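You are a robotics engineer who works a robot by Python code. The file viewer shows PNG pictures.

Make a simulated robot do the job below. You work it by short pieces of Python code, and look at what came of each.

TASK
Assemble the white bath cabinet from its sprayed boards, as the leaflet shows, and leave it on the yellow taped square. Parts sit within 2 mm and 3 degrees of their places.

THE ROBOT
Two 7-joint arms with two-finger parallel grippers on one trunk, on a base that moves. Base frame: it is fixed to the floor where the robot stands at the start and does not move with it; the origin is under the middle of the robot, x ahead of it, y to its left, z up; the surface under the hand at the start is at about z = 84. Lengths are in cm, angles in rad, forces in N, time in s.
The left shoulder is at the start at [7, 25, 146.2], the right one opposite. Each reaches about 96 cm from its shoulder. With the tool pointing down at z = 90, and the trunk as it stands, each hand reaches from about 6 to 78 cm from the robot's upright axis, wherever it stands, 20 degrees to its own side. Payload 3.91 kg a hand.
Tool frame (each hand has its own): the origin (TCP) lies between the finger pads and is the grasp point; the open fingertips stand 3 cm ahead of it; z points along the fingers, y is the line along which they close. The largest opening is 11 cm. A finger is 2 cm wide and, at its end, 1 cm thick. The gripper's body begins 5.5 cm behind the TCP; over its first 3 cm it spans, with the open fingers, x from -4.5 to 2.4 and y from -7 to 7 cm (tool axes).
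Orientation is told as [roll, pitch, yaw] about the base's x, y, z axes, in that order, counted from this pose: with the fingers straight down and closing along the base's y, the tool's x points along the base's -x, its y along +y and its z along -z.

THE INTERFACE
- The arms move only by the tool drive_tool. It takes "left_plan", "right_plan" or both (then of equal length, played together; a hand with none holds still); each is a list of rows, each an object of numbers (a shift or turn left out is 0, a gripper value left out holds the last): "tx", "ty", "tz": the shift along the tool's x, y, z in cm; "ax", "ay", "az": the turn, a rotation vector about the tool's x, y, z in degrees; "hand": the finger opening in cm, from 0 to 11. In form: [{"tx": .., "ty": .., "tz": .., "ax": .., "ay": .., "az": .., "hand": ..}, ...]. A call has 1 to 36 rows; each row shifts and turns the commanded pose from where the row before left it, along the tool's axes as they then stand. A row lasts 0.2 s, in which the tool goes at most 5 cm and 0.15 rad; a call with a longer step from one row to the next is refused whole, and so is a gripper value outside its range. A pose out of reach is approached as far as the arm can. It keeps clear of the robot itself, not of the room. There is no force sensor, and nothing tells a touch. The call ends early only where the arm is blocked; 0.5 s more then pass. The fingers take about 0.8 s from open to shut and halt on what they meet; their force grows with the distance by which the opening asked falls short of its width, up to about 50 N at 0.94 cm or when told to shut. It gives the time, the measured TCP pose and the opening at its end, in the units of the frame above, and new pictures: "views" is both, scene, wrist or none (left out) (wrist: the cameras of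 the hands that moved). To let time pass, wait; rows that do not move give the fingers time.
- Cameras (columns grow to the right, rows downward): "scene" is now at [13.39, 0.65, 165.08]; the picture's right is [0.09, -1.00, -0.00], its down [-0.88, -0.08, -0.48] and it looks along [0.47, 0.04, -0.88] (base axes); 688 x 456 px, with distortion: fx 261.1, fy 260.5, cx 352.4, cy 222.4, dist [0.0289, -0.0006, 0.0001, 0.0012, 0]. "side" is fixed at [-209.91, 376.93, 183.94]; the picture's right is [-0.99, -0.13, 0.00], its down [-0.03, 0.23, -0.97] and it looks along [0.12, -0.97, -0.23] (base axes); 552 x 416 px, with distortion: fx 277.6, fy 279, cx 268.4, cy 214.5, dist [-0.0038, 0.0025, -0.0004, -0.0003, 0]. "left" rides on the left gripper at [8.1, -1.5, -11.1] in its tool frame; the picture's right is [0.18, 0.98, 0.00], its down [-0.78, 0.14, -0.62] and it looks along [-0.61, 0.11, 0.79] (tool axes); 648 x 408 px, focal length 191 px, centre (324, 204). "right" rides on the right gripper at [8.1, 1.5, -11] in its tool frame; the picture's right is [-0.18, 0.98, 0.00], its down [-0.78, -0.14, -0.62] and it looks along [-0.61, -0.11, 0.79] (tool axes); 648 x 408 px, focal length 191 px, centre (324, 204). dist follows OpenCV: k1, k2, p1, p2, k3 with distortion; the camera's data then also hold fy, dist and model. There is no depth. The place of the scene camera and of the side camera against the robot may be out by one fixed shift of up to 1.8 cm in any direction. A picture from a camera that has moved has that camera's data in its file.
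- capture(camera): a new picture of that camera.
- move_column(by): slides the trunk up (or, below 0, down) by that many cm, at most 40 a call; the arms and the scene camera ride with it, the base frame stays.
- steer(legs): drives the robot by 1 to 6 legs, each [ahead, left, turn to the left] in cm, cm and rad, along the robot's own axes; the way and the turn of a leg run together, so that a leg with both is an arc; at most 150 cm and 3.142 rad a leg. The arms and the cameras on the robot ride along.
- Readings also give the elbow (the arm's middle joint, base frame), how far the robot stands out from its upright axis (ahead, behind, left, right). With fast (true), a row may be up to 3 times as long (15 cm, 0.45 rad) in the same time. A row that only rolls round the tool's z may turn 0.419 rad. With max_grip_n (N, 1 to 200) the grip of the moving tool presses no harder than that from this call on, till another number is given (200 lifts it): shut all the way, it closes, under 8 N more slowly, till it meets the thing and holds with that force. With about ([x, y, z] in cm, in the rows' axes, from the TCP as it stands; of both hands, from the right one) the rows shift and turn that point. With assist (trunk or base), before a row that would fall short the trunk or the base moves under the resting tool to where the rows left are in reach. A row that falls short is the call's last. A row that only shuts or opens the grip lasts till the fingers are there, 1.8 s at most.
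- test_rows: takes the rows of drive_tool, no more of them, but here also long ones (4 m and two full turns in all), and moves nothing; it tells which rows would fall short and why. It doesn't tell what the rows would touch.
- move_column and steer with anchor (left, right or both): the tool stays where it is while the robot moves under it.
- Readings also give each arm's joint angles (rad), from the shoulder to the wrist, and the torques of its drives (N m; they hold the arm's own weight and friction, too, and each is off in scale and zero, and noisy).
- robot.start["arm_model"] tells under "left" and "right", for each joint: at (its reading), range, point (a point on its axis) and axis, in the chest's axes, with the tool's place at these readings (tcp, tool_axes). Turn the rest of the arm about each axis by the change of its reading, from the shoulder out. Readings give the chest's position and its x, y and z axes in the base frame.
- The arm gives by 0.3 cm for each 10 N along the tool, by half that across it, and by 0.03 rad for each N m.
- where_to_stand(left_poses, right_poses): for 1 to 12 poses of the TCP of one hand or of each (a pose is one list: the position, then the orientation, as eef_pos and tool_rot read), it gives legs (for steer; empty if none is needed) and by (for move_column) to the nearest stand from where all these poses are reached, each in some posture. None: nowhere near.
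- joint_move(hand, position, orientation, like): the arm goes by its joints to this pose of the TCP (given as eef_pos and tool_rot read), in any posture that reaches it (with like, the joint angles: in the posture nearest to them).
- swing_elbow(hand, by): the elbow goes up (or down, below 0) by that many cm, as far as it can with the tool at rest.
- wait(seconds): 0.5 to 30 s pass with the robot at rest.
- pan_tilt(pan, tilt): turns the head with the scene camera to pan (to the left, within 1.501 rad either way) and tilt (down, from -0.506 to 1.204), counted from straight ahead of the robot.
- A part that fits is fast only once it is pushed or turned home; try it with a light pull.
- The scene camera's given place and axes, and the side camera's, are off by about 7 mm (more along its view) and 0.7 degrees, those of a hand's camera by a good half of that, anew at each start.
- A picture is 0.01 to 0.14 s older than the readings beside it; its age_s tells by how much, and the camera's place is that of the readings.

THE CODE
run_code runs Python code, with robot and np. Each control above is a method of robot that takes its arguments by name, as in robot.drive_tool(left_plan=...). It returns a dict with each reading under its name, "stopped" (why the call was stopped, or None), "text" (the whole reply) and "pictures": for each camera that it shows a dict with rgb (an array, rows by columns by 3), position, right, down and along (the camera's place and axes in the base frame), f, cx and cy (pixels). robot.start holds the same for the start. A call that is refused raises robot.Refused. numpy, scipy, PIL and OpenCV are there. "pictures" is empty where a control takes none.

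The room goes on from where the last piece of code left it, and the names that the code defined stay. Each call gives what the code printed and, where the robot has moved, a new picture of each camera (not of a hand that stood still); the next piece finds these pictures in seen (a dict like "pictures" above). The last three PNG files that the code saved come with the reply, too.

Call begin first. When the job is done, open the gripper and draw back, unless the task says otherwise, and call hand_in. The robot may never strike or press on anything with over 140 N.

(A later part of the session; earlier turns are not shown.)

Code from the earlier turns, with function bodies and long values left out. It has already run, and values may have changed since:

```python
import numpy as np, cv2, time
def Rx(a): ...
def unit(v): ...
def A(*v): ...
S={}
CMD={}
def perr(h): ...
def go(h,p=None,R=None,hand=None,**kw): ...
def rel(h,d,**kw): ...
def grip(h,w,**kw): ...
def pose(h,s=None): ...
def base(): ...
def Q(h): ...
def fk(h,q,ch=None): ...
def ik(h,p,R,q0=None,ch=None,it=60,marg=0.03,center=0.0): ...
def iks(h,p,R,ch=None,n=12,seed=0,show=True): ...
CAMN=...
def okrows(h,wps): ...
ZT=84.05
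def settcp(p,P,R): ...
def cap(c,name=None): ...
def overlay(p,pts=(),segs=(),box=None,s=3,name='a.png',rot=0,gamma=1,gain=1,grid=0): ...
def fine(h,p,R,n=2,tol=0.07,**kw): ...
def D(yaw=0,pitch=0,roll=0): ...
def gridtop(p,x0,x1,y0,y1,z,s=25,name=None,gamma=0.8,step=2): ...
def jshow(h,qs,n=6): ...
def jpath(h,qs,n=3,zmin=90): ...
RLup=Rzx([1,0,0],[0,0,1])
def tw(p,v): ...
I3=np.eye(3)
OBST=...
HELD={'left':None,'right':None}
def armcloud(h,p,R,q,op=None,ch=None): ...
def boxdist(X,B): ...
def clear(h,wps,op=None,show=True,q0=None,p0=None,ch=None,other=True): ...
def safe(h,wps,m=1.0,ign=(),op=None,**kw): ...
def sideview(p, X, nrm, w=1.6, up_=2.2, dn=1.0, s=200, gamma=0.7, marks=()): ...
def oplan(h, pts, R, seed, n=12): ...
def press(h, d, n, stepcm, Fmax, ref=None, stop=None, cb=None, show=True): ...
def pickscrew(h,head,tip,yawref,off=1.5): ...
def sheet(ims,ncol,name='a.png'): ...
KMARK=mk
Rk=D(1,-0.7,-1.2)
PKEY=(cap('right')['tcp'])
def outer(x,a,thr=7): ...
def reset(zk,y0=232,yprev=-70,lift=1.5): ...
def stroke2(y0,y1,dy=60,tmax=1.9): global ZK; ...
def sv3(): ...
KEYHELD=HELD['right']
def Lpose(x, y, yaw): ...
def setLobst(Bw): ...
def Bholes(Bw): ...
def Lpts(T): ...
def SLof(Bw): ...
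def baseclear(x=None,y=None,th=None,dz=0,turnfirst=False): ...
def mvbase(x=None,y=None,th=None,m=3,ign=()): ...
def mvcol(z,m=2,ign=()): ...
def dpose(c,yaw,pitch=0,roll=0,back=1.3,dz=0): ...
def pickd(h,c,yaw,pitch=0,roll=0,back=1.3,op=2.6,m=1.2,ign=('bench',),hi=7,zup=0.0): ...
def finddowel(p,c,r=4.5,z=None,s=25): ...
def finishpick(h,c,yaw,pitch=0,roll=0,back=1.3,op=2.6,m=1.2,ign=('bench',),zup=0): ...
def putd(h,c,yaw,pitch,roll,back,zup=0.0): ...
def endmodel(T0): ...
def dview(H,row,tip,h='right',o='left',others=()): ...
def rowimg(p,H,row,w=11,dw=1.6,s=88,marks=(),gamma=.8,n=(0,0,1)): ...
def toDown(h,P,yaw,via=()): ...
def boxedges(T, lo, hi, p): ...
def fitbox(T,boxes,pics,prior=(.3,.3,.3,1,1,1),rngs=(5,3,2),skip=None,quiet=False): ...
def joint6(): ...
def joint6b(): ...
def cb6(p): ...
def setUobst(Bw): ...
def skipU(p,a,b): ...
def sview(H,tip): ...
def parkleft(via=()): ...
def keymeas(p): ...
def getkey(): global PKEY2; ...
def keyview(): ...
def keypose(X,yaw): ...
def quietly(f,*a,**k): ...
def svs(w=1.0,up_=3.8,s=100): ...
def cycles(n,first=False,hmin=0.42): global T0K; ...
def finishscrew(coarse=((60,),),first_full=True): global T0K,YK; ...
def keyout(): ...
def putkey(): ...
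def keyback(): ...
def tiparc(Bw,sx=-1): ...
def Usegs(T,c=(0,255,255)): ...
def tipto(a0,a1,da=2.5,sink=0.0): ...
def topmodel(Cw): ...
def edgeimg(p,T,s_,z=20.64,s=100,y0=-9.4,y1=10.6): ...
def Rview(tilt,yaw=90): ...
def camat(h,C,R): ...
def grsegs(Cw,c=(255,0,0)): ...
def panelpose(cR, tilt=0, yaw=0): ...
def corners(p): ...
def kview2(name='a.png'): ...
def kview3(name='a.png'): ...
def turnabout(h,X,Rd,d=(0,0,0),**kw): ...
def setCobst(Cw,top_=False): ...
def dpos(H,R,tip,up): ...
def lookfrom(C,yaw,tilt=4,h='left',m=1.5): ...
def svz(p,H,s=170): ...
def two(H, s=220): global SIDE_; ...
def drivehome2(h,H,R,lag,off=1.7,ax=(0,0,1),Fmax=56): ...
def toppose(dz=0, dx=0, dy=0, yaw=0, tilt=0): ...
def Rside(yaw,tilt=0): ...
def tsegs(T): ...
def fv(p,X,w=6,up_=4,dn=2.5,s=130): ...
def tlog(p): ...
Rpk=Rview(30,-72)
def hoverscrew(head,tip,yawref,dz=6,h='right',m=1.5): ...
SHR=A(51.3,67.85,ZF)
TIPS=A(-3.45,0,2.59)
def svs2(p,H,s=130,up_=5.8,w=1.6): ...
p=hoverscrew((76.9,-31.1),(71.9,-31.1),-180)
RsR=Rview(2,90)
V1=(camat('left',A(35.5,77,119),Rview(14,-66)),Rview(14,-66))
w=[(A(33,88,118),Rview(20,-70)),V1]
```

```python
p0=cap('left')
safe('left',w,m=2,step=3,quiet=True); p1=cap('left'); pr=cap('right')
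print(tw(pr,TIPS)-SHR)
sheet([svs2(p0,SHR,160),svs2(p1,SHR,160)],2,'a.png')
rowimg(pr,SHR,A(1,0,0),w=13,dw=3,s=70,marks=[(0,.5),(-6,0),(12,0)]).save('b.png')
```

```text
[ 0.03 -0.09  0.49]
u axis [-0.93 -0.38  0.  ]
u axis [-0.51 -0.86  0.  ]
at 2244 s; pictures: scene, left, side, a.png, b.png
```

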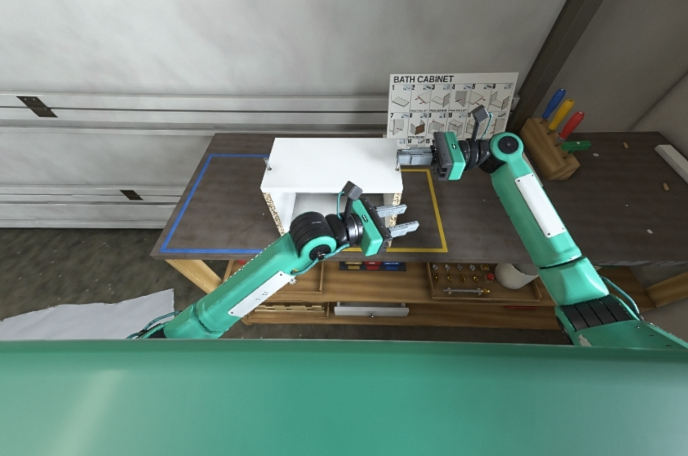

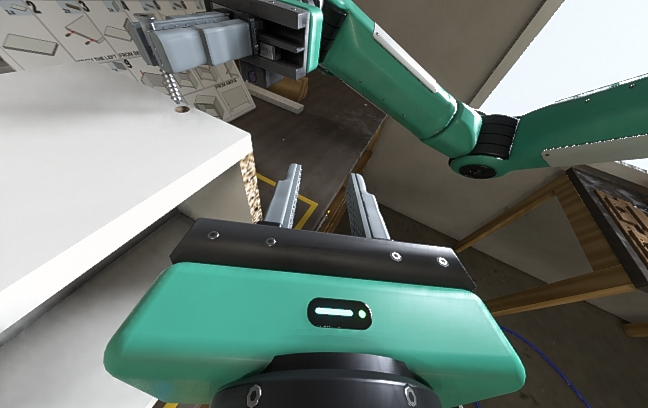

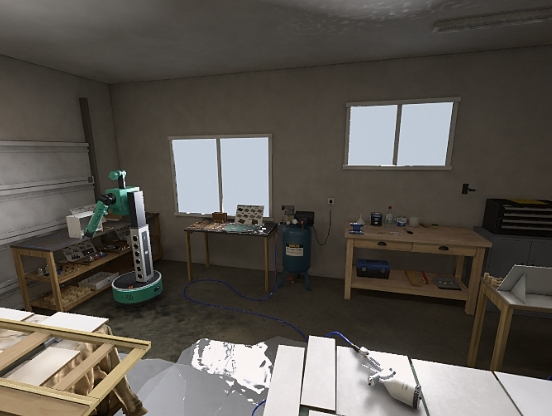

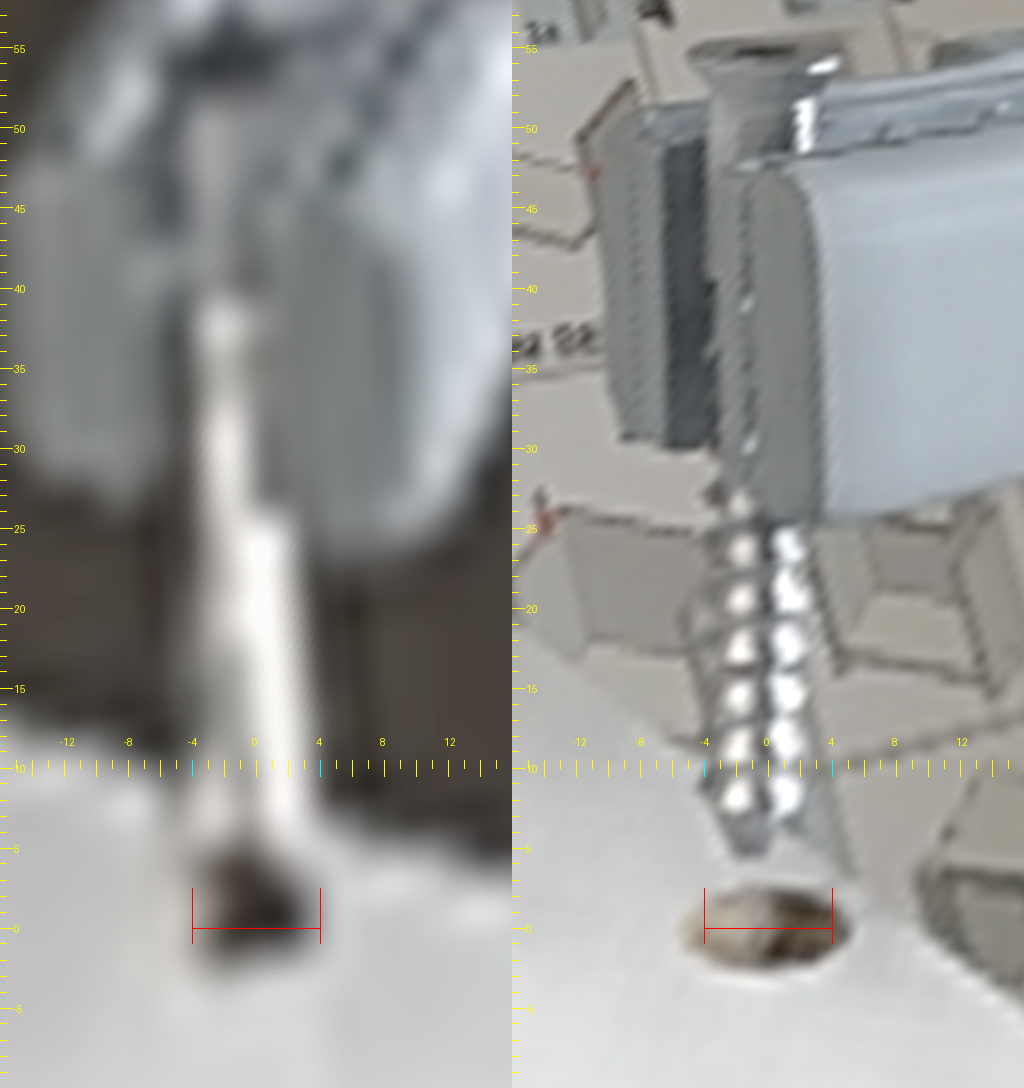

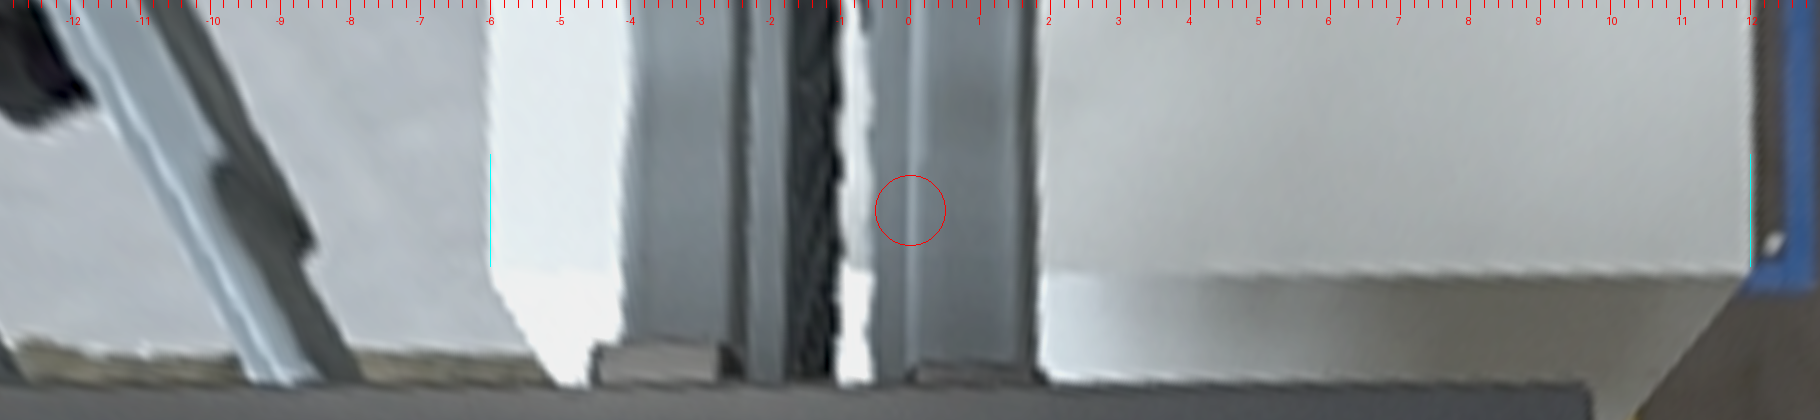

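```python
turnabout('right',tw(CMD['right'],TIPS),Rx(-0.9),d=(-0.05,-0.08,-0.1),step=0.2,astep=1,quiet=True)
p1=cap('left'); i0=svs2(p1,SHR,160)
log=press('right',(0,0,-1),12,0.25,6.5,stop=2.55)
p1=cap('left'); sheet([i0,svs2(p1,SHR,160)],2,'a.png')
```

```text
u axis [-0.51 -0.86  0.  ]
press (travel,lag,N) [(0.38, -0.13, 1), (0.44, 0.06, 1), (0.68, 0.07, 1), (1.0, 0.0, 3), (1.1, 0.15, 6), (1.24, 0.26, 11)]
u axis [-0.51 -0.86  0.  ]
at 2249 s; pictures: scene, right, side, a.png
```

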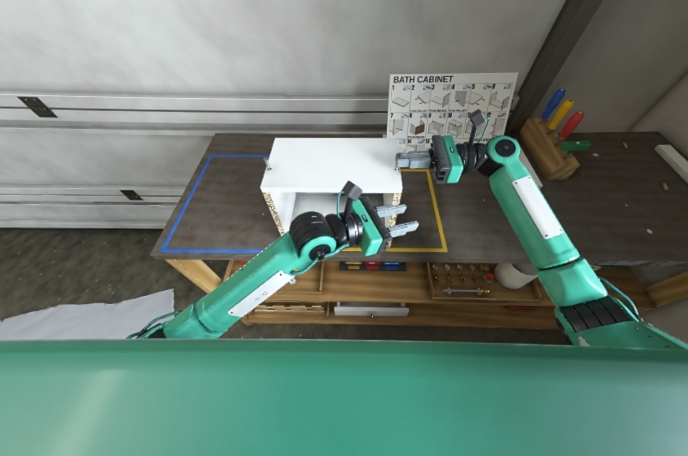

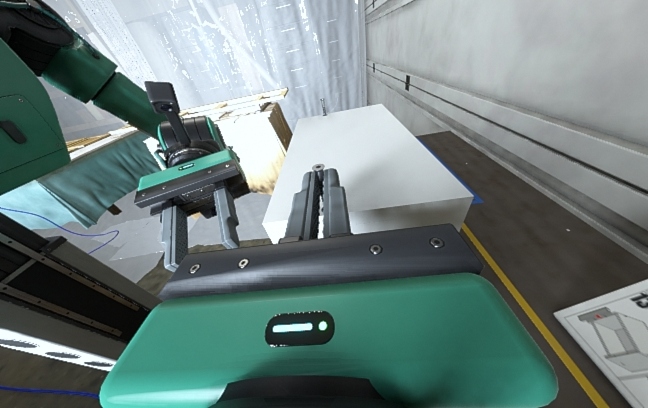

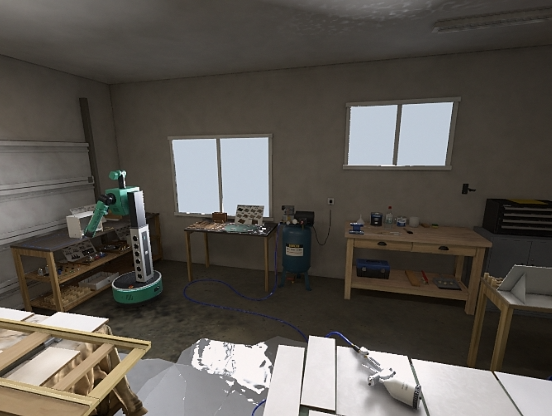

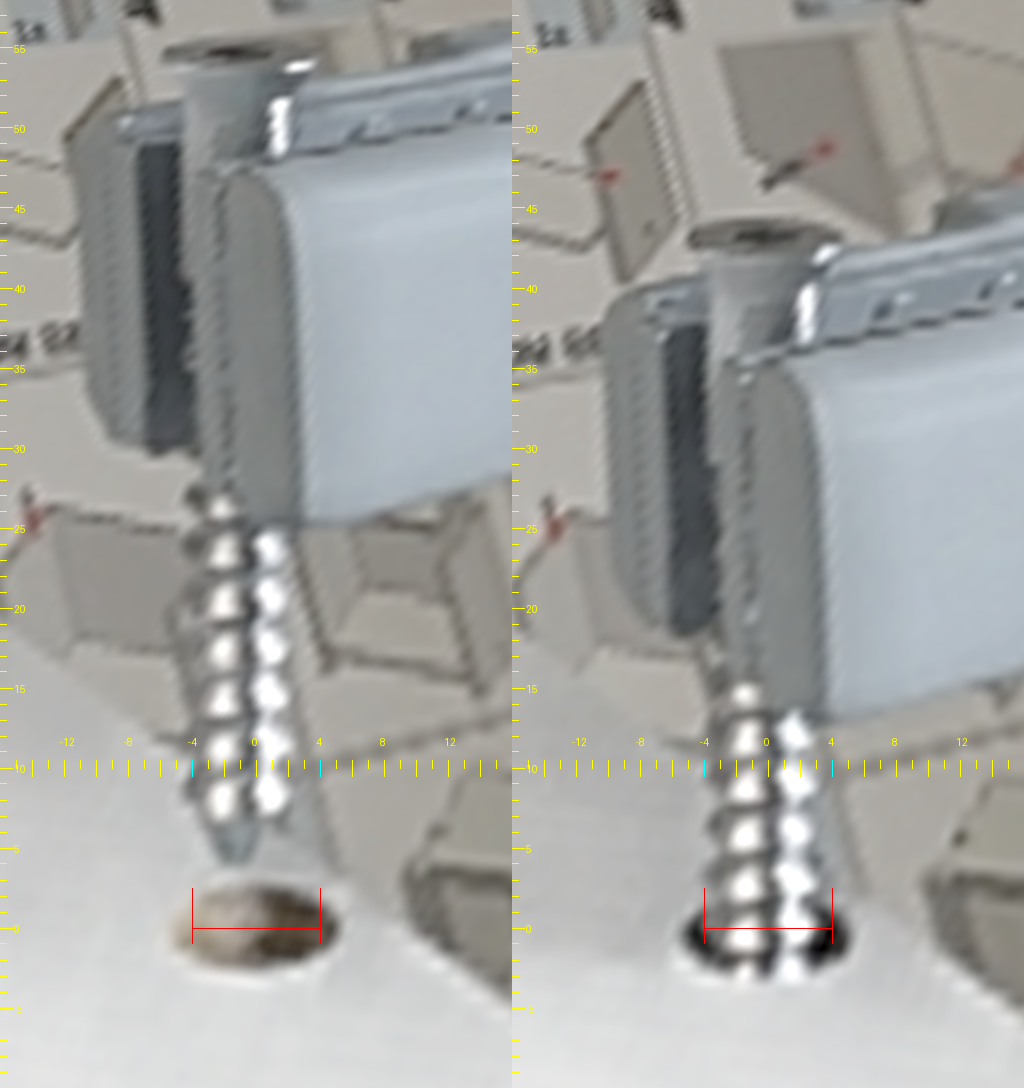

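```python
rel('right',(-0.05,-0.12,0.15),step=0.2,quiet=True)
log=press('right',(0,0,-1),8,0.25,8,stop=1.4)
p1=cap('left'); sheet([svs2(p1,SHR,160,4.5)],2,'a.png')
```

```text
press (travel,lag,N) [(-0.06, 0.31, 4), (0.19, 0.31, 4), (0.6, 0.15, 3), (0.8, 0.2, 3), (0.76, 0.49, 8), (0.85, 0.65, 15)]
u axis [-0.51 -0.86  0.  ]
at 2254 s; pictures: scene, right, side, a.png
```

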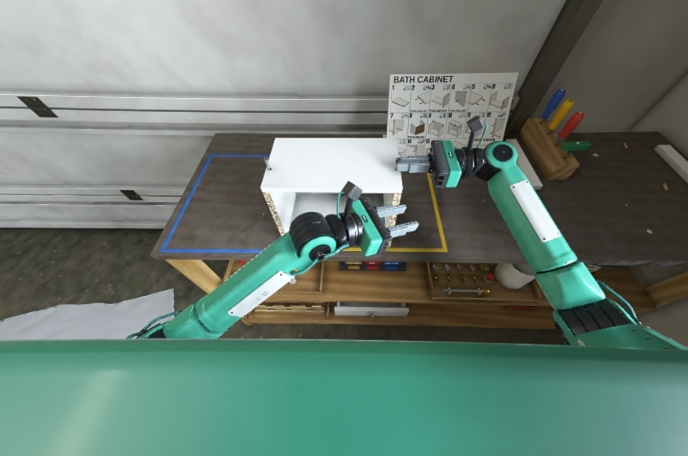

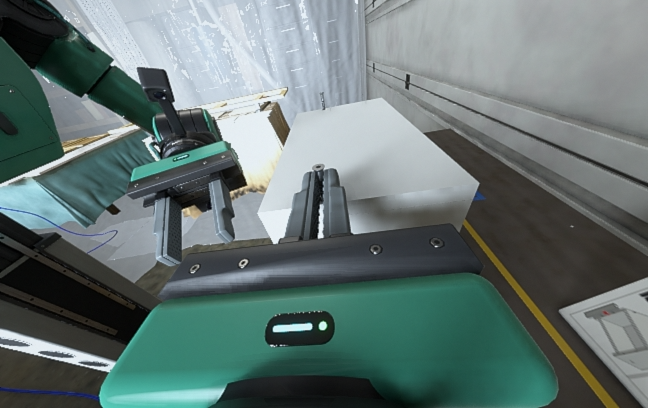

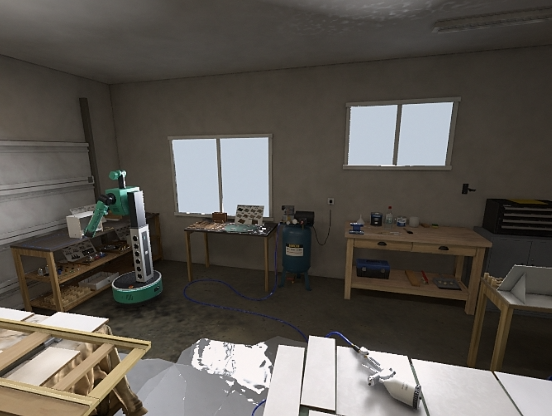

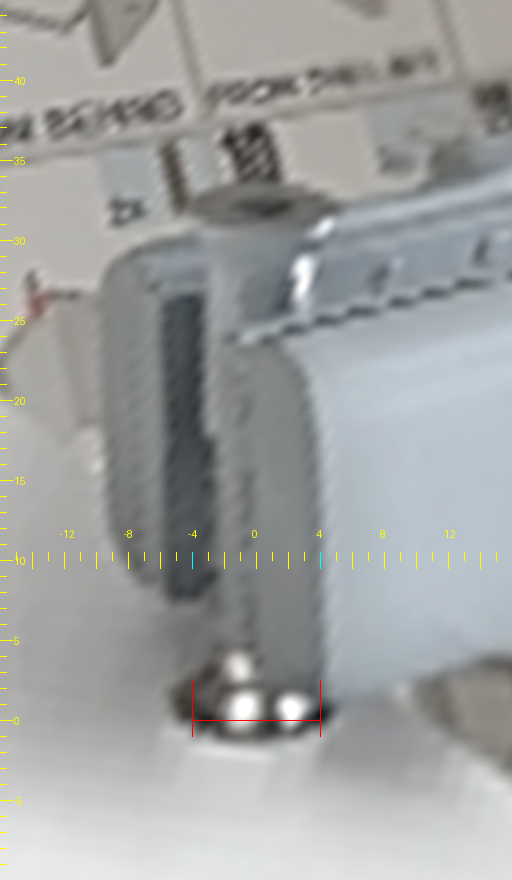

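```python
rel('right',(0,0,0.6),step=0.2,quiet=True); grip('right',3.0)
rel('right',(0,-2,0.7),step=0.7,quiet=True); rel('right',(0,-6,4),step=2,quiet=True)
p1=cap('left'); sheet([svs2(p1,SHR,160,4.5)],2,'b.png')
OBST['sR']=(SHR,I3,A(-.5,-.5,0),A(.5,.5,3.3))
b=base(); Ppk=A(b[0]+42,b[1]+24,130)
w=[(A(32,86,120),Rview(20,-70)),(Ppk,Rpk)]; clear('left',w); safe('left',w,m=1.5,step=4,quiet=True)
w=[(A(52,50,118),Rview(50,90)),(A(52,42,116),D(-90)),(A(52,38,114),D(-45)),(A(54,34,113),D(0))]; clear('right',w); safe('right',w,m=2,step=4,quiet=True)
mvbase(-6,55,0); mvbase(6,55,0)
w=[(A(70,10,111),Rk),(PKEY[0]+A(-1,0,9),Rk)]; clear('right',w); safe('right',w,m=2,step=3); grip('right',9.5)
p=cap('right'); print(keymeas(p),KMARK)
```

```text
right opening 3.04
u axis [-0.51 -0.86  0.  ]
clear {'SR': 4.5, 'TOP': 4.2} ikerr 0.97 marg 0.03 q [ 0.42  1.3  -0.06  2.33 -1.08  1.04 -0.44]
UNSAFE {} left hand would fall short: row 1 (row 1: joint 4 at its end (1 is at the shoulder); short by 0.9 cm and 0.0 rad; another posture of the arm reaches the last pose; with assist the robot looks for a place from which the rows are in reach)
Traceback (most recent call last):
  File "code291", line 6, in <module>
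    w=[(A(32,86,120),Rview(20,-70)),(Ppk,Rpk)]; clear('left',w); safe('left',w,m=1.5,step=4,quiet=True)
                                                                 ~~~~^^^^^^^^^^^^^^^^^^^^^^^^^^^^^^^^^^
RuntimeError: unsafe
at 2257 s; pictures: scene, right, side, b.png
```

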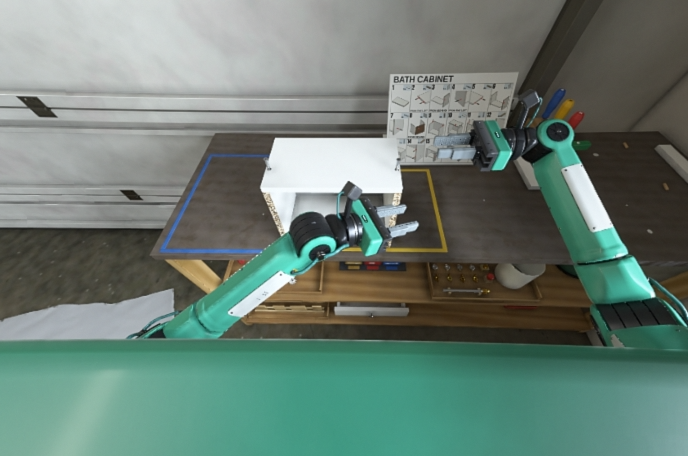

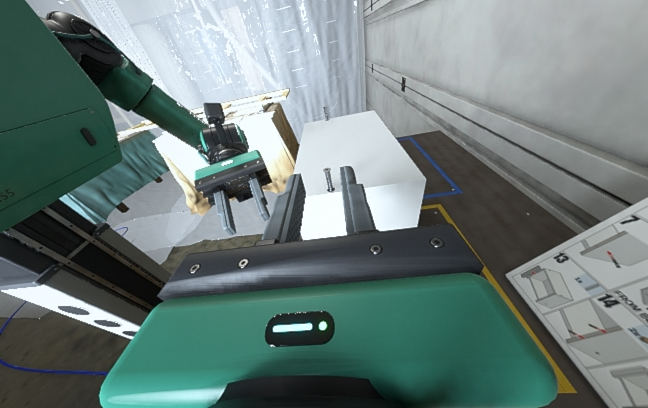

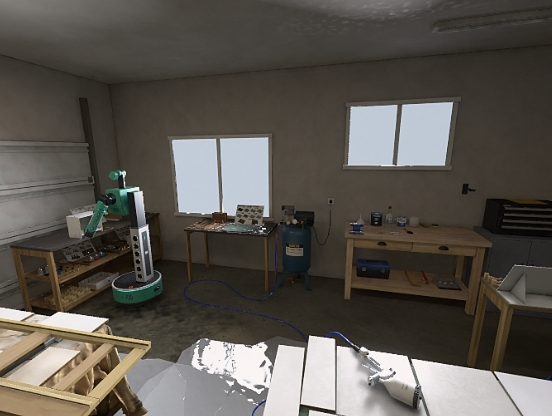

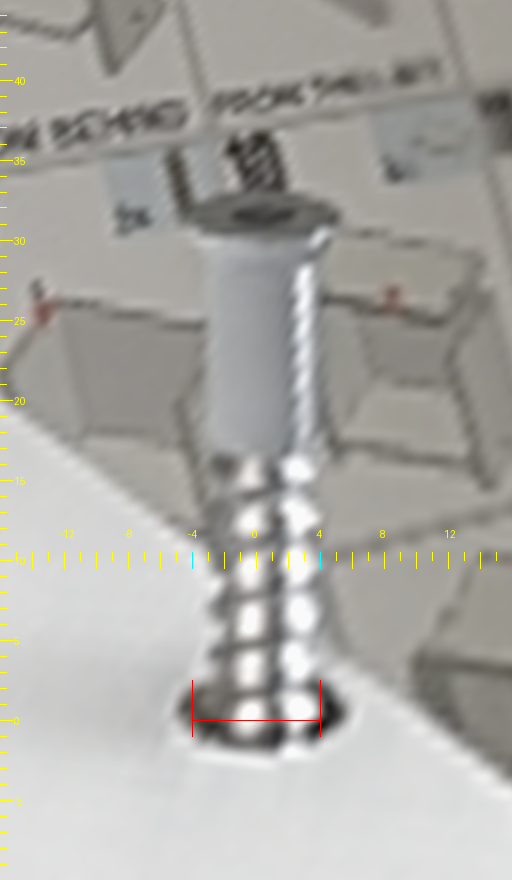

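```python
b=base(); Ppk=A(b[0]+44,b[1]+24,130)
w=[(A(37,78,120),Rview(20,-70)),(Ppk,Rpk)]; clear('left',w); safe('left',w,m=1.5,step=4,quiet=True)
w=[(A(52,50,118),Rview(50,90)),(A(52,42,116),D(-90)),(A(52,38,114),D(-45)),(A(54,34,113),D(0))]; clear('right',w); safe('right',w,m=2,step=4,quiet=True)
mvbase(-6,55,0); mvbase(6,55,0)
w=[(A(70,10,111),Rk),(PKEY[0]+A(-1,0,9),Rk)]; clear('right',w); safe('right',w,m=2,step=3); grip('right',9.5)
p=cap('right'); print(keymeas(p),KMARK)
```

```text
clear {'SR': 3.8, 'TOP': 3.7} ikerr 0.00 marg 0.13 q [ 0.51  1.18 -0.11  2.28 -1.16  1.14 -0.4 ]
clear {} ikerr 0.00 marg 0.06 q [ 1.14  0.97 -0.97  1.55  1.32 -1.8   0.48]
baseW [-5.94 54.59  0.71]
baseW [ 6.09 55.03 -0.32]
clear {'tools': 5.5, 'key': 5.5} ikerr 0.00 marg 0.28 q [ 1.26  0.84 -1.16  1.08  1.28 -1.62  0.17]
right pos [ 76.55   6.11 107.28] err [ 0.05 -0.15 -0.04] aerr [0.17 0.02 0.16] open 3.04 q [ 1.25  0.85 -1.13  1.11  1.28 -1.63  0.18] elb [ 39.   1. 125.]
right opening 9.55
(array([77.19,  6.3 , 97.58]), np.float64(3.2994787181213017)) [77.52  6.27 97.58]
at 2273 s; pictures: scene, right, left, side
```

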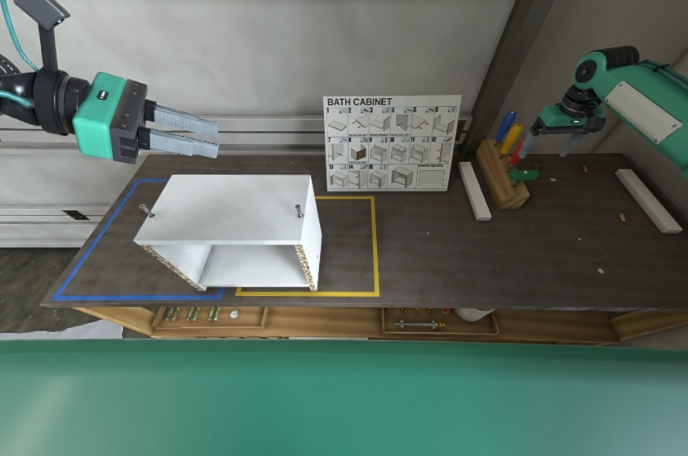

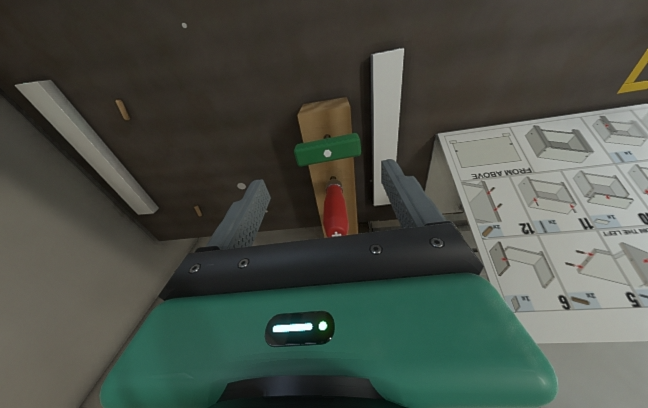

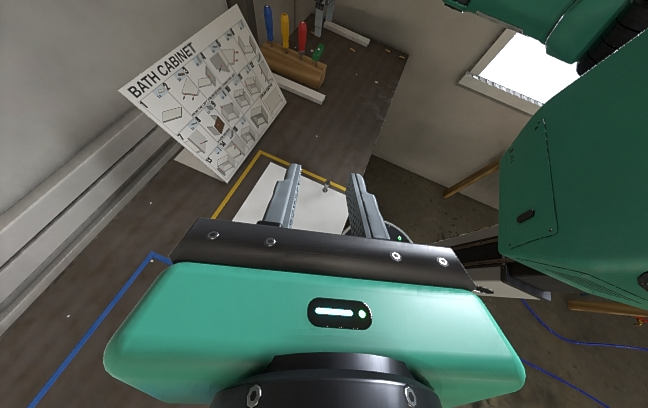

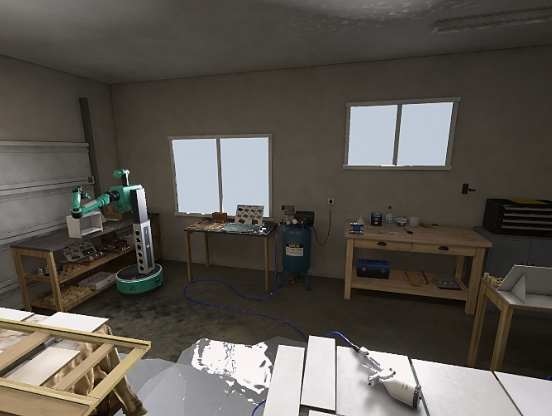

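```python
def getkey(pitch=-0.9,roll=-1.2):
    global PKEY2
    p=cap('right'); c,yaw=keymeas(p); print('key',c,yaw); assert abs(yaw)<12 and np.linalg.norm(c-KMARK)<0.6
    R=D(yaw,pitch,roll); P=c-0.62*R[:,2]
    fine('right',P-4.2*R[:,2],R,hand=9.5,n=1); go('right',P,R,step=1.2,quiet=True); grip('right',0); p=cap('right'); PKEY2=p['tcp']
    assert 7.3<S['right_opening']<7.7
    go('right',P-2*R[:,2],R,step=0.7,quiet=True); go('right',P-10*R[:,2],R,step=1.5,quiet=True)
    del OBST['key']; HELD['right']=KEYHELD; return cap('right')
p=getkey(-3.8,-0.4)
overlay(p,segs=[(tw(p,(0,0,1)),tw(p,(0,0,13.6)))],box=(240,60,400,240),s=5,name='a.png')
```

```text
key [77.19  6.3  97.58] 3.302833356158683
right fine [ 76.97   6.11 102.43] e [ 0.1  -0.21  0.04] [-0.15 -0.07  0.07]
right opening 7.5
at 2279 s; pictures: scene, right, side, a.png
```

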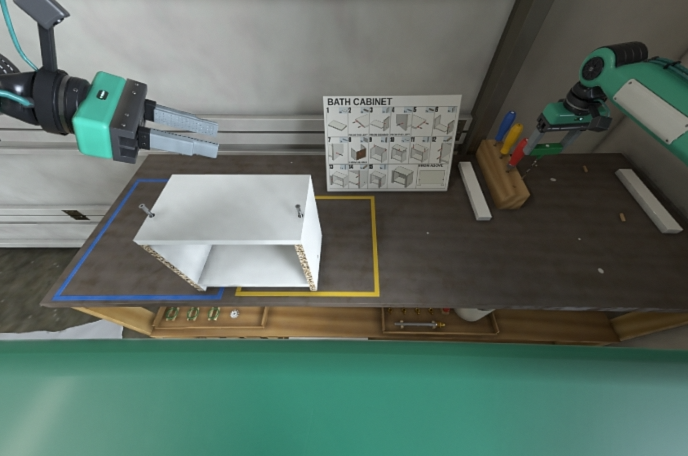

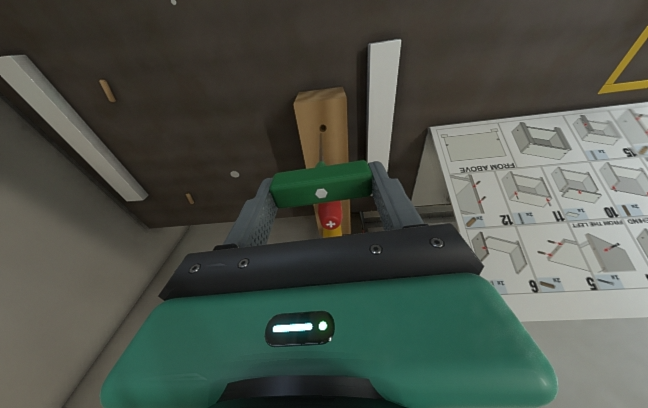

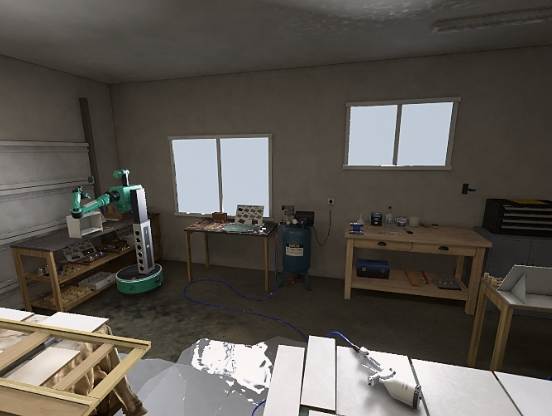

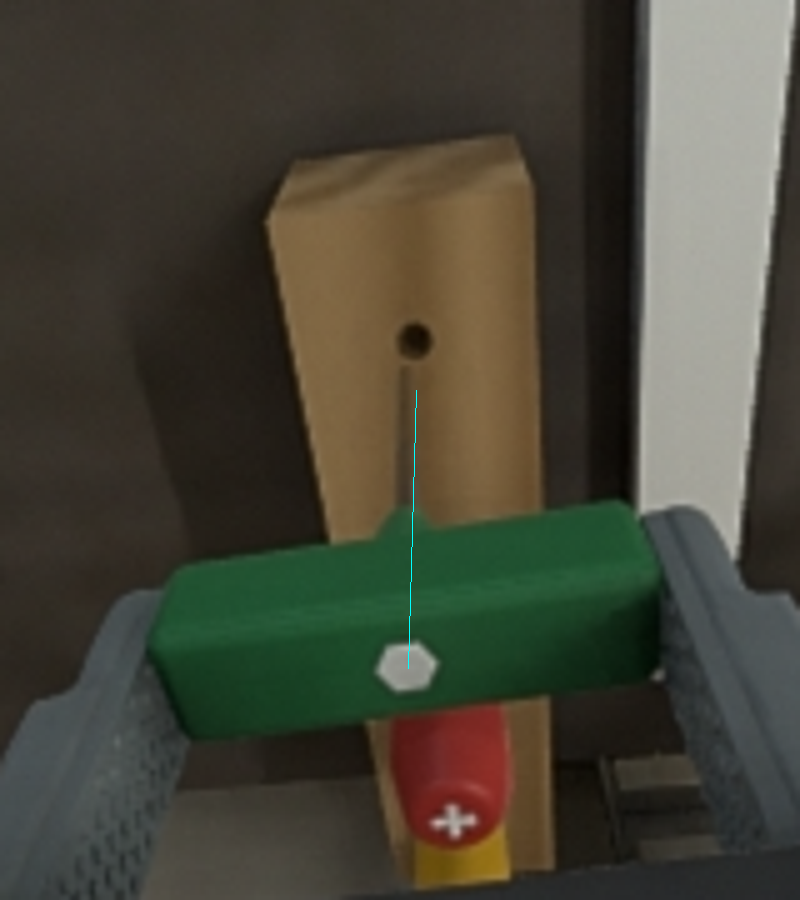

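```python
safe('right',[(A(68,10,114),D(0)),(A(62,24,122),D(0))],m=2,step=4,quiet=True)
mvbase(-8,56,0); mvcol(143); mvbase(-8,66,0)
PLh=A(47.3,67.85,103.4)
iks('left',PLh,RLup,n=8)
w=oplan('left',[A(36,80,120),PLh+A(-8,0,1)],RLup,A(0.5,0.1,-1.1,2.0,-0.7,-1.3,-1.9),n=14); clear('left',w); print(okrows('left',w+[(PLh,RLup)]))
```

```text
baseW [-8.71 56.16 -0.15]
chest z 143.03
baseW [-8.27 65.94  0.08]
[ 0.22  0.24 -1.04  1.67 -1.25 -1.03 -1.58] marg 0.64 elb [  8.63  99.22 104.93]
[ 0.07  0.13 -0.82  1.67  1.76  0.83  1.5 ] marg 0.53 elb [  3.1   95.   103.33]
clear {'SR': 3.1, 'TOP': 3.3} ikerr 5.17 marg 0.03 q [-0.47 -0.37 -0.26  1.91 -0.61  0.04 -2.97]
(False, "left hand would fall short: row 12, 13, 14, 15 (row 12: the arm would meet the robot's body; short by 1.0 cm and 0.035 rad; another posture of the arm reaches the last pose; with assist the robot looks for a place from which the rows are in reach)")
at 2286 s; pictures: scene, right, left, side
```

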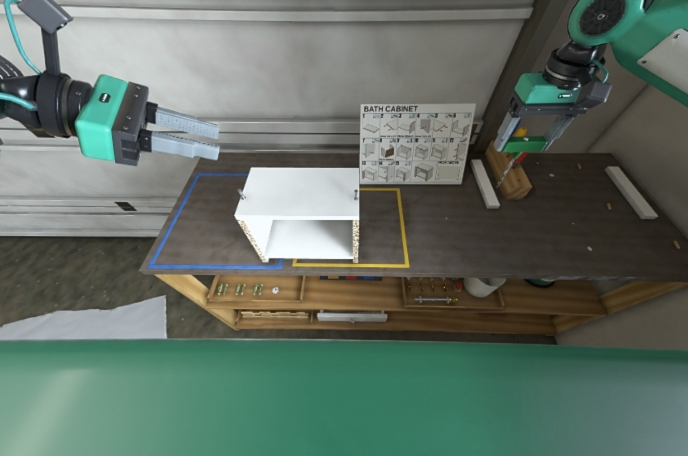

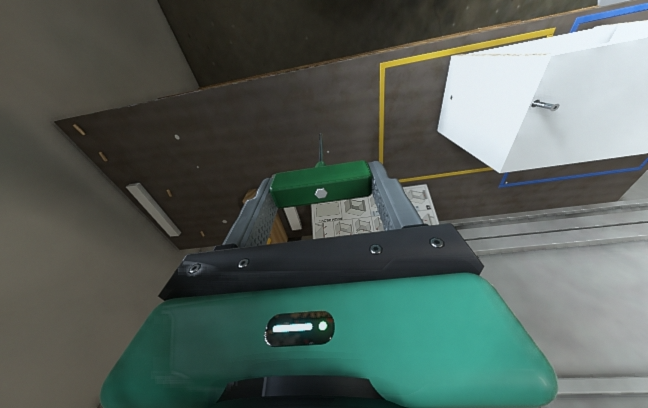

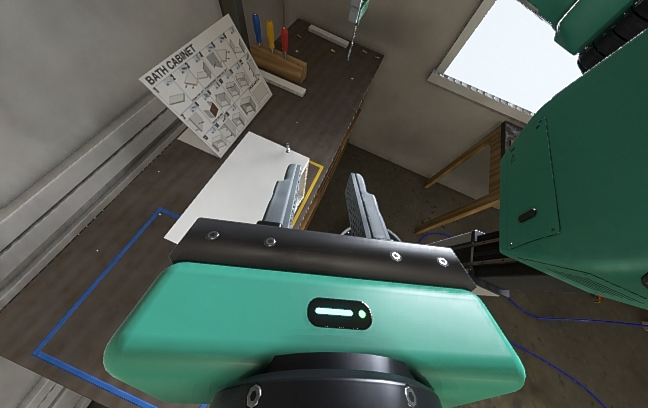

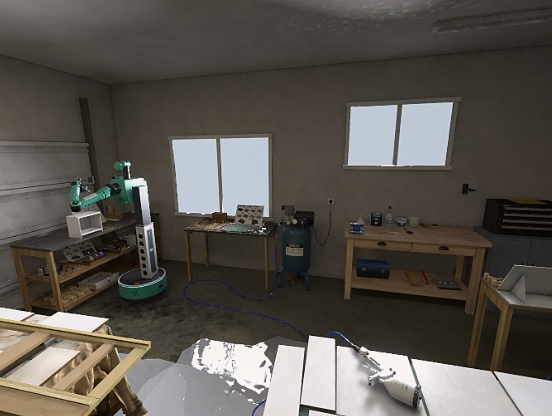

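```python
def jclear(h,qs,n=12,op=None):
    q0=Q(h); out={}; o='left' if h=='right' else 'right'; Xo,ro=armcloud(o,*pose(o),Q(o))
    for q1 in qs:
        for t in np.linspace(0,1,n+1)[1:]:
            q=q0+(np.array(q1)-q0)*t; p,R,_,_=fk(h,q); X,r=armcloud(h,p,R,q,op)
            if HELD[h] is not None: Hh=HELD[h]@R.T+p; X=np.vstack([X,Hh]); r=np.r_[r,np.zeros(len(Hh))]
            for k,B in OBST.items(): out[k]=min(out.get(k,99),float((boxdist(X,B)-r).min()))
            out['arm']=min(out.get('arm',99),float((np.linalg.norm(X[:,None]-Xo[None],axis=2)-r[:,None]-ro[None]).min()))
        q0=np.array(q1)
    print({k:round(v,1) for k,v in out.items() if v<8}); return out
q1,e=ik('left',PLh+A(-9,4,3),RLup,A(0.25,0.35,-1.1,1.9,-1.2,-1.1,-1.6),it=70); print(q1,e)
q2,e=ik('left',A(36,84,120),Rview(10,-25),(q1+Q('left'))/2,it=70); print(q2,e)
jclear('left',[q2,q1]); jshow('left',[q2,q1],n=3)
```

```text
[ 0.13  0.42 -1.14  1.96 -1.26 -1.18 -1.64] 1.2713194255095116e-05
[ 0.38  1.12 -1.12  2.48 -0.6  -0.83 -1.67] 0.7748312398095121
{'SR': 3.9, 'TOP': 2.1}
[ 36.18  82.46 138.48] z [ 0.29 -0.96 -0.04] x [-0.03 -0.05  1.  ] minz 134.0 elb [  8. 128. 129.] wr [ 31. 101. 139.]
[ 38.28  80.89 132.52] z [ 0.61 -0.78  0.14] x [-0.05  0.14  0.99] minz 124.2 elb [  8. 127. 127.] wr [ 27.  96. 130.]
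[ 36.39  84.01 119.62] z [ 0.89 -0.42 -0.17] x [ 0.15 -0.07  0.99] minz 116.1 elb [  7. 127. 126.] wr [ 19.  92. 123.]
[ 39.08  81.27 114.51] z [ 0.95 -0.29 -0.1 ] x [ 0.09 -0.04  1.  ] minz 110.5 elb [  8. 121. 118.] wr [ 21.  87. 116.]
[ 39.66  77.19 109.86] z [ 0.99 -0.14 -0.04] x [ 0.04 -0.01  1.  ] minz 105.4 elb [  7. 114. 111.] wr [ 21.  80. 111.]
[ 38.3   71.85 106.4 ] z [1. 0. 0.] x [ 0. -0.  1.] minz 101.2 elb [  5. 106. 106.] wr [ 19.  72. 106.]
at 2286 s; pictures: none, as the robot has not moved
```

```python
q1,e=ik('left',PLh+A(-10.5,5,3),RLup,A(0.25,0.35,-1.1,1.9,-1.2,-1.1,-1.6),it=70); print(q1,e)
o=jclear('left',[q1],n=24); jshow('left',[q1],n=5)
if min(o.values())>2:
    jpath('left',[q1],n=5)
    print(okrows('left',[(PLh+A(-6,0,0),RLup),(PLh,RLup)]))
```

```text
[ 0.1   0.45 -1.15  1.99 -1.28 -1.19 -1.63] 6.86088680527732e-08
{'SR': 3.1, 'TOP': 0.1, 'sR': 6.0}
[ 41.24  85.26 137.06] z [ 0.36 -0.93 -0.12] x [ 0.03 -0.11  0.99] minz 133.2 elb [  9. 126. 125.] wr [ 34. 103. 139.]
[ 45.61  81.63 131.47] z [ 0.55 -0.82  0.16] x [-0.07  0.15  0.99] minz 122.8 elb [  9. 122. 119.] wr [ 35.  97. 128.]
[ 47.05  78.77 123.45] z [ 0.77 -0.58  0.25] x [-0.14  0.23  0.96] minz 112.8 elb [  8. 118. 114.] wr [ 32.  90. 119.]
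[ 44.22  75.91 114.36] z [ 0.94 -0.29  0.18] x [-0.13  0.16  0.98] minz 105.4 elb [  6. 113. 110.] wr [ 26.  81. 111.]
[ 36.8   72.85 106.4 ] z [1. 0. 0.] x [ 0. -0.  1.] minz 101.2 elb [  4. 107. 106.] wr [ 18.  73. 106.]
at 2286 s; pictures: none, as the robot has not moved
```

```python
mvbase(-15,66,0)
o=jclear('left',[q1],n=24)
assert min(o.values())>3
jpath('left',[q1],n=5)
mvbase(-8,66,0)
w=[(PLh+A(-7,0,0),RLup)]; clear('left',w); print(okrows('left',w+[(PLh,RLup)]))
```

```text
baseW [-15.26  66.4    0.02]
{'TOP': 5.7}
left pos [ 29.95  72.69 106.47] err [0. 0. 0.] aerr [0. 0. 0.] open 4.0 q [ 0.14  0.47 -1.2   2.   -1.27 -1.23 -1.61] elb [ -2. 108. 107.]
baseW [-8.34 66.    0.08]
clear {'SR': 2.2, 'TOP': 4.4} ikerr 0.00 marg 0.58 q [ 0.21  0.33 -1.2   1.8  -1.26 -1.2  -1.56]
(True, 'every row is in reach')
at 2300 s; pictures: scene, right, left, side
```

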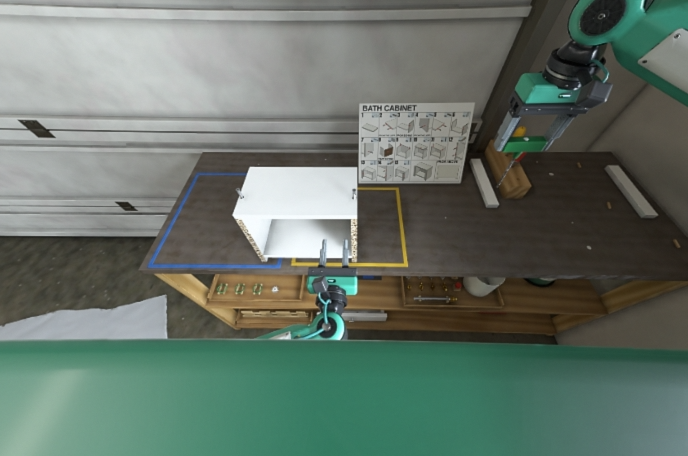

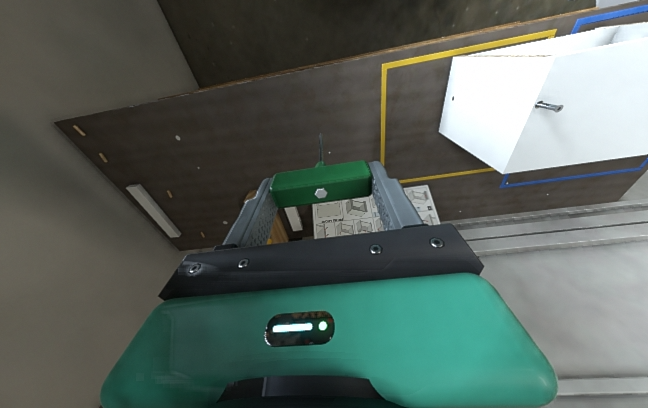

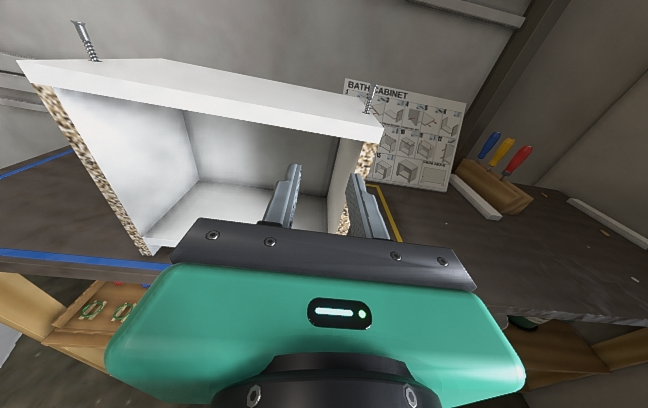

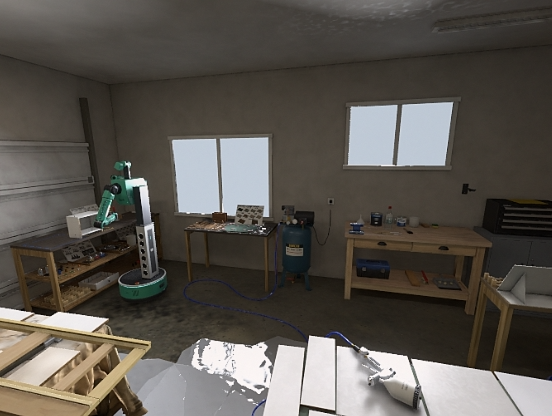

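```python
RLs=Rview(-3,0); PLh=A(47.1,67.85,104.15); print(PLh+RLs@CAMN['left'][0])
safe('left',[(PLh+A(-6.5,0,0),RLs,4.2)],m=1.2,step=2,quiet=True); fine('left',PLh+A(-5.8,0,0),RLs,step=1)
pl=cap('left')
sheet([sideview(pl,A(45.3,67.85,108.33),A(1,0,0),w=4,up_=2.5,dn=3,s=120)],1,'a.png')
```

```text
[ 35.59  69.35 111.66]
left fine [ 41.38  67.84 104.17] e [ 0.08 -0.01  0.02] [-0.13  0.06 -0.17]
at 2303 s; pictures: scene, left, side, a.png
```

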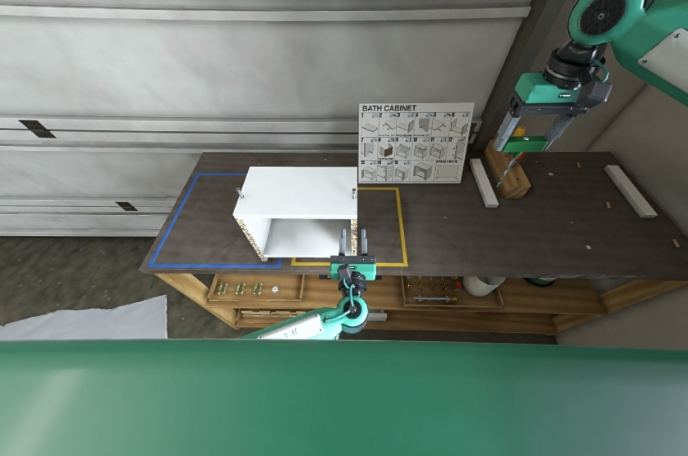

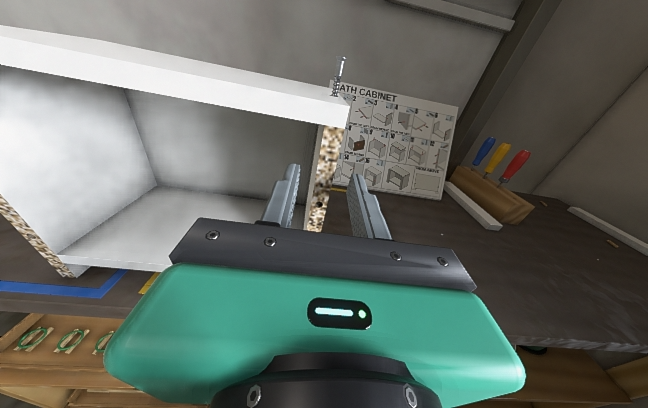

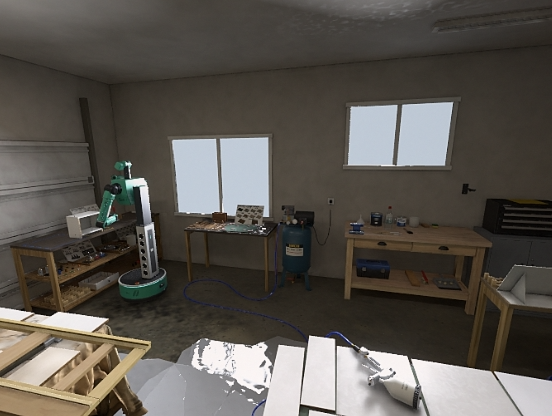

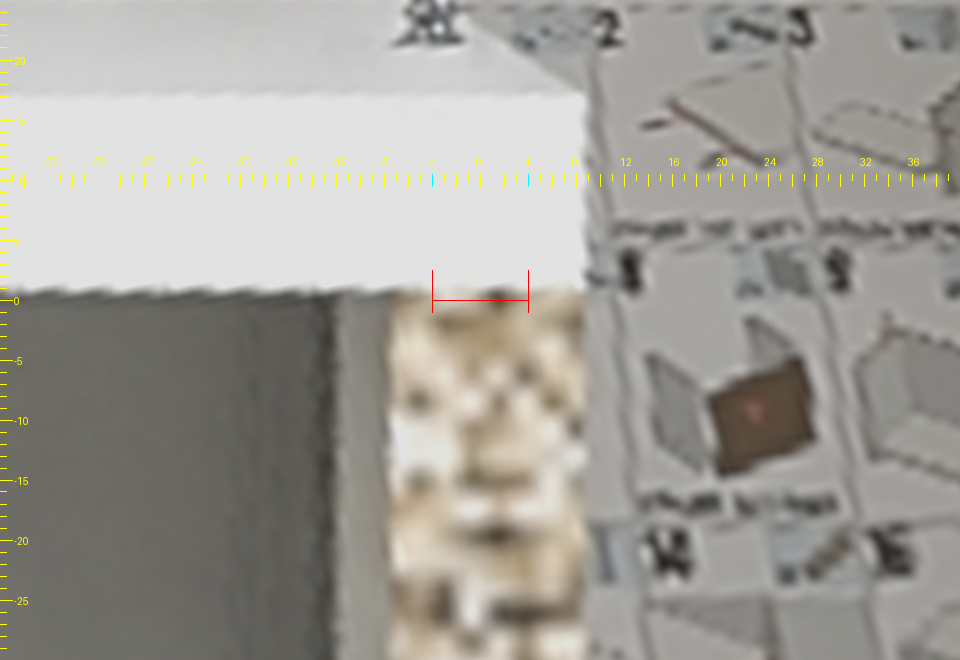

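```python
PLh=A(47.1,67.82,104.15)
fine('left',PLh,RLs,step=1.2); grip('left',2.2); grip('left',0)
pl=cap('left'); PLREF=pl['tcp']; print(PLREF[0],perr('left'))
row=A(1,0,0); e_=A(0,-1,0); HSc=SHR.copy(); HSR=SHR.copy()
KT=A(0.6,-0.2,13.6); KAX=unit(KT-A(0,0,1.0))
P_,R_=keypose(SHR+A(0,0,7),0)
w=[(A(52,50,133),D(0)),(P_,R_)]; clear('right',w); safe('right',w,m=1.5,step=3)
pl=cap('left'); settcp(pl,*PLREF); BG0=pl
sheet([sideview(pl,HSR,row,w=1.5,up_=5,dn=.5,s=160)],1,'a.png')
```

```text
left fine [ 47.09  67.81 104.24] e [-0.01 -0.01  0.09] [-0.07  0.1   0.26]
left opening 2.2
left opening 1.6
[ 47.06  67.81 104.2 ] (array([-0.05,  0.04,  0.01]), array([0.08, 0.15, 0.28]))
clear {'held-sR': 3.3} ikerr 0.00 marg 0.14 q [ 1.5   0.23 -1.31  1.52  1.44 -1.79  1.27]
right pos [ 51.32  67.85 130.55] err [ 0.07  0.01 -0.01] aerr [ 0.01  0.03 -0.13] open 7.5 q [ 1.58  0.25 -1.41  1.54  1.53 -1.71  1.29] elb [ 38.  33. 144.]
at 2310 s; pictures: scene, right, left, side, a.png
```

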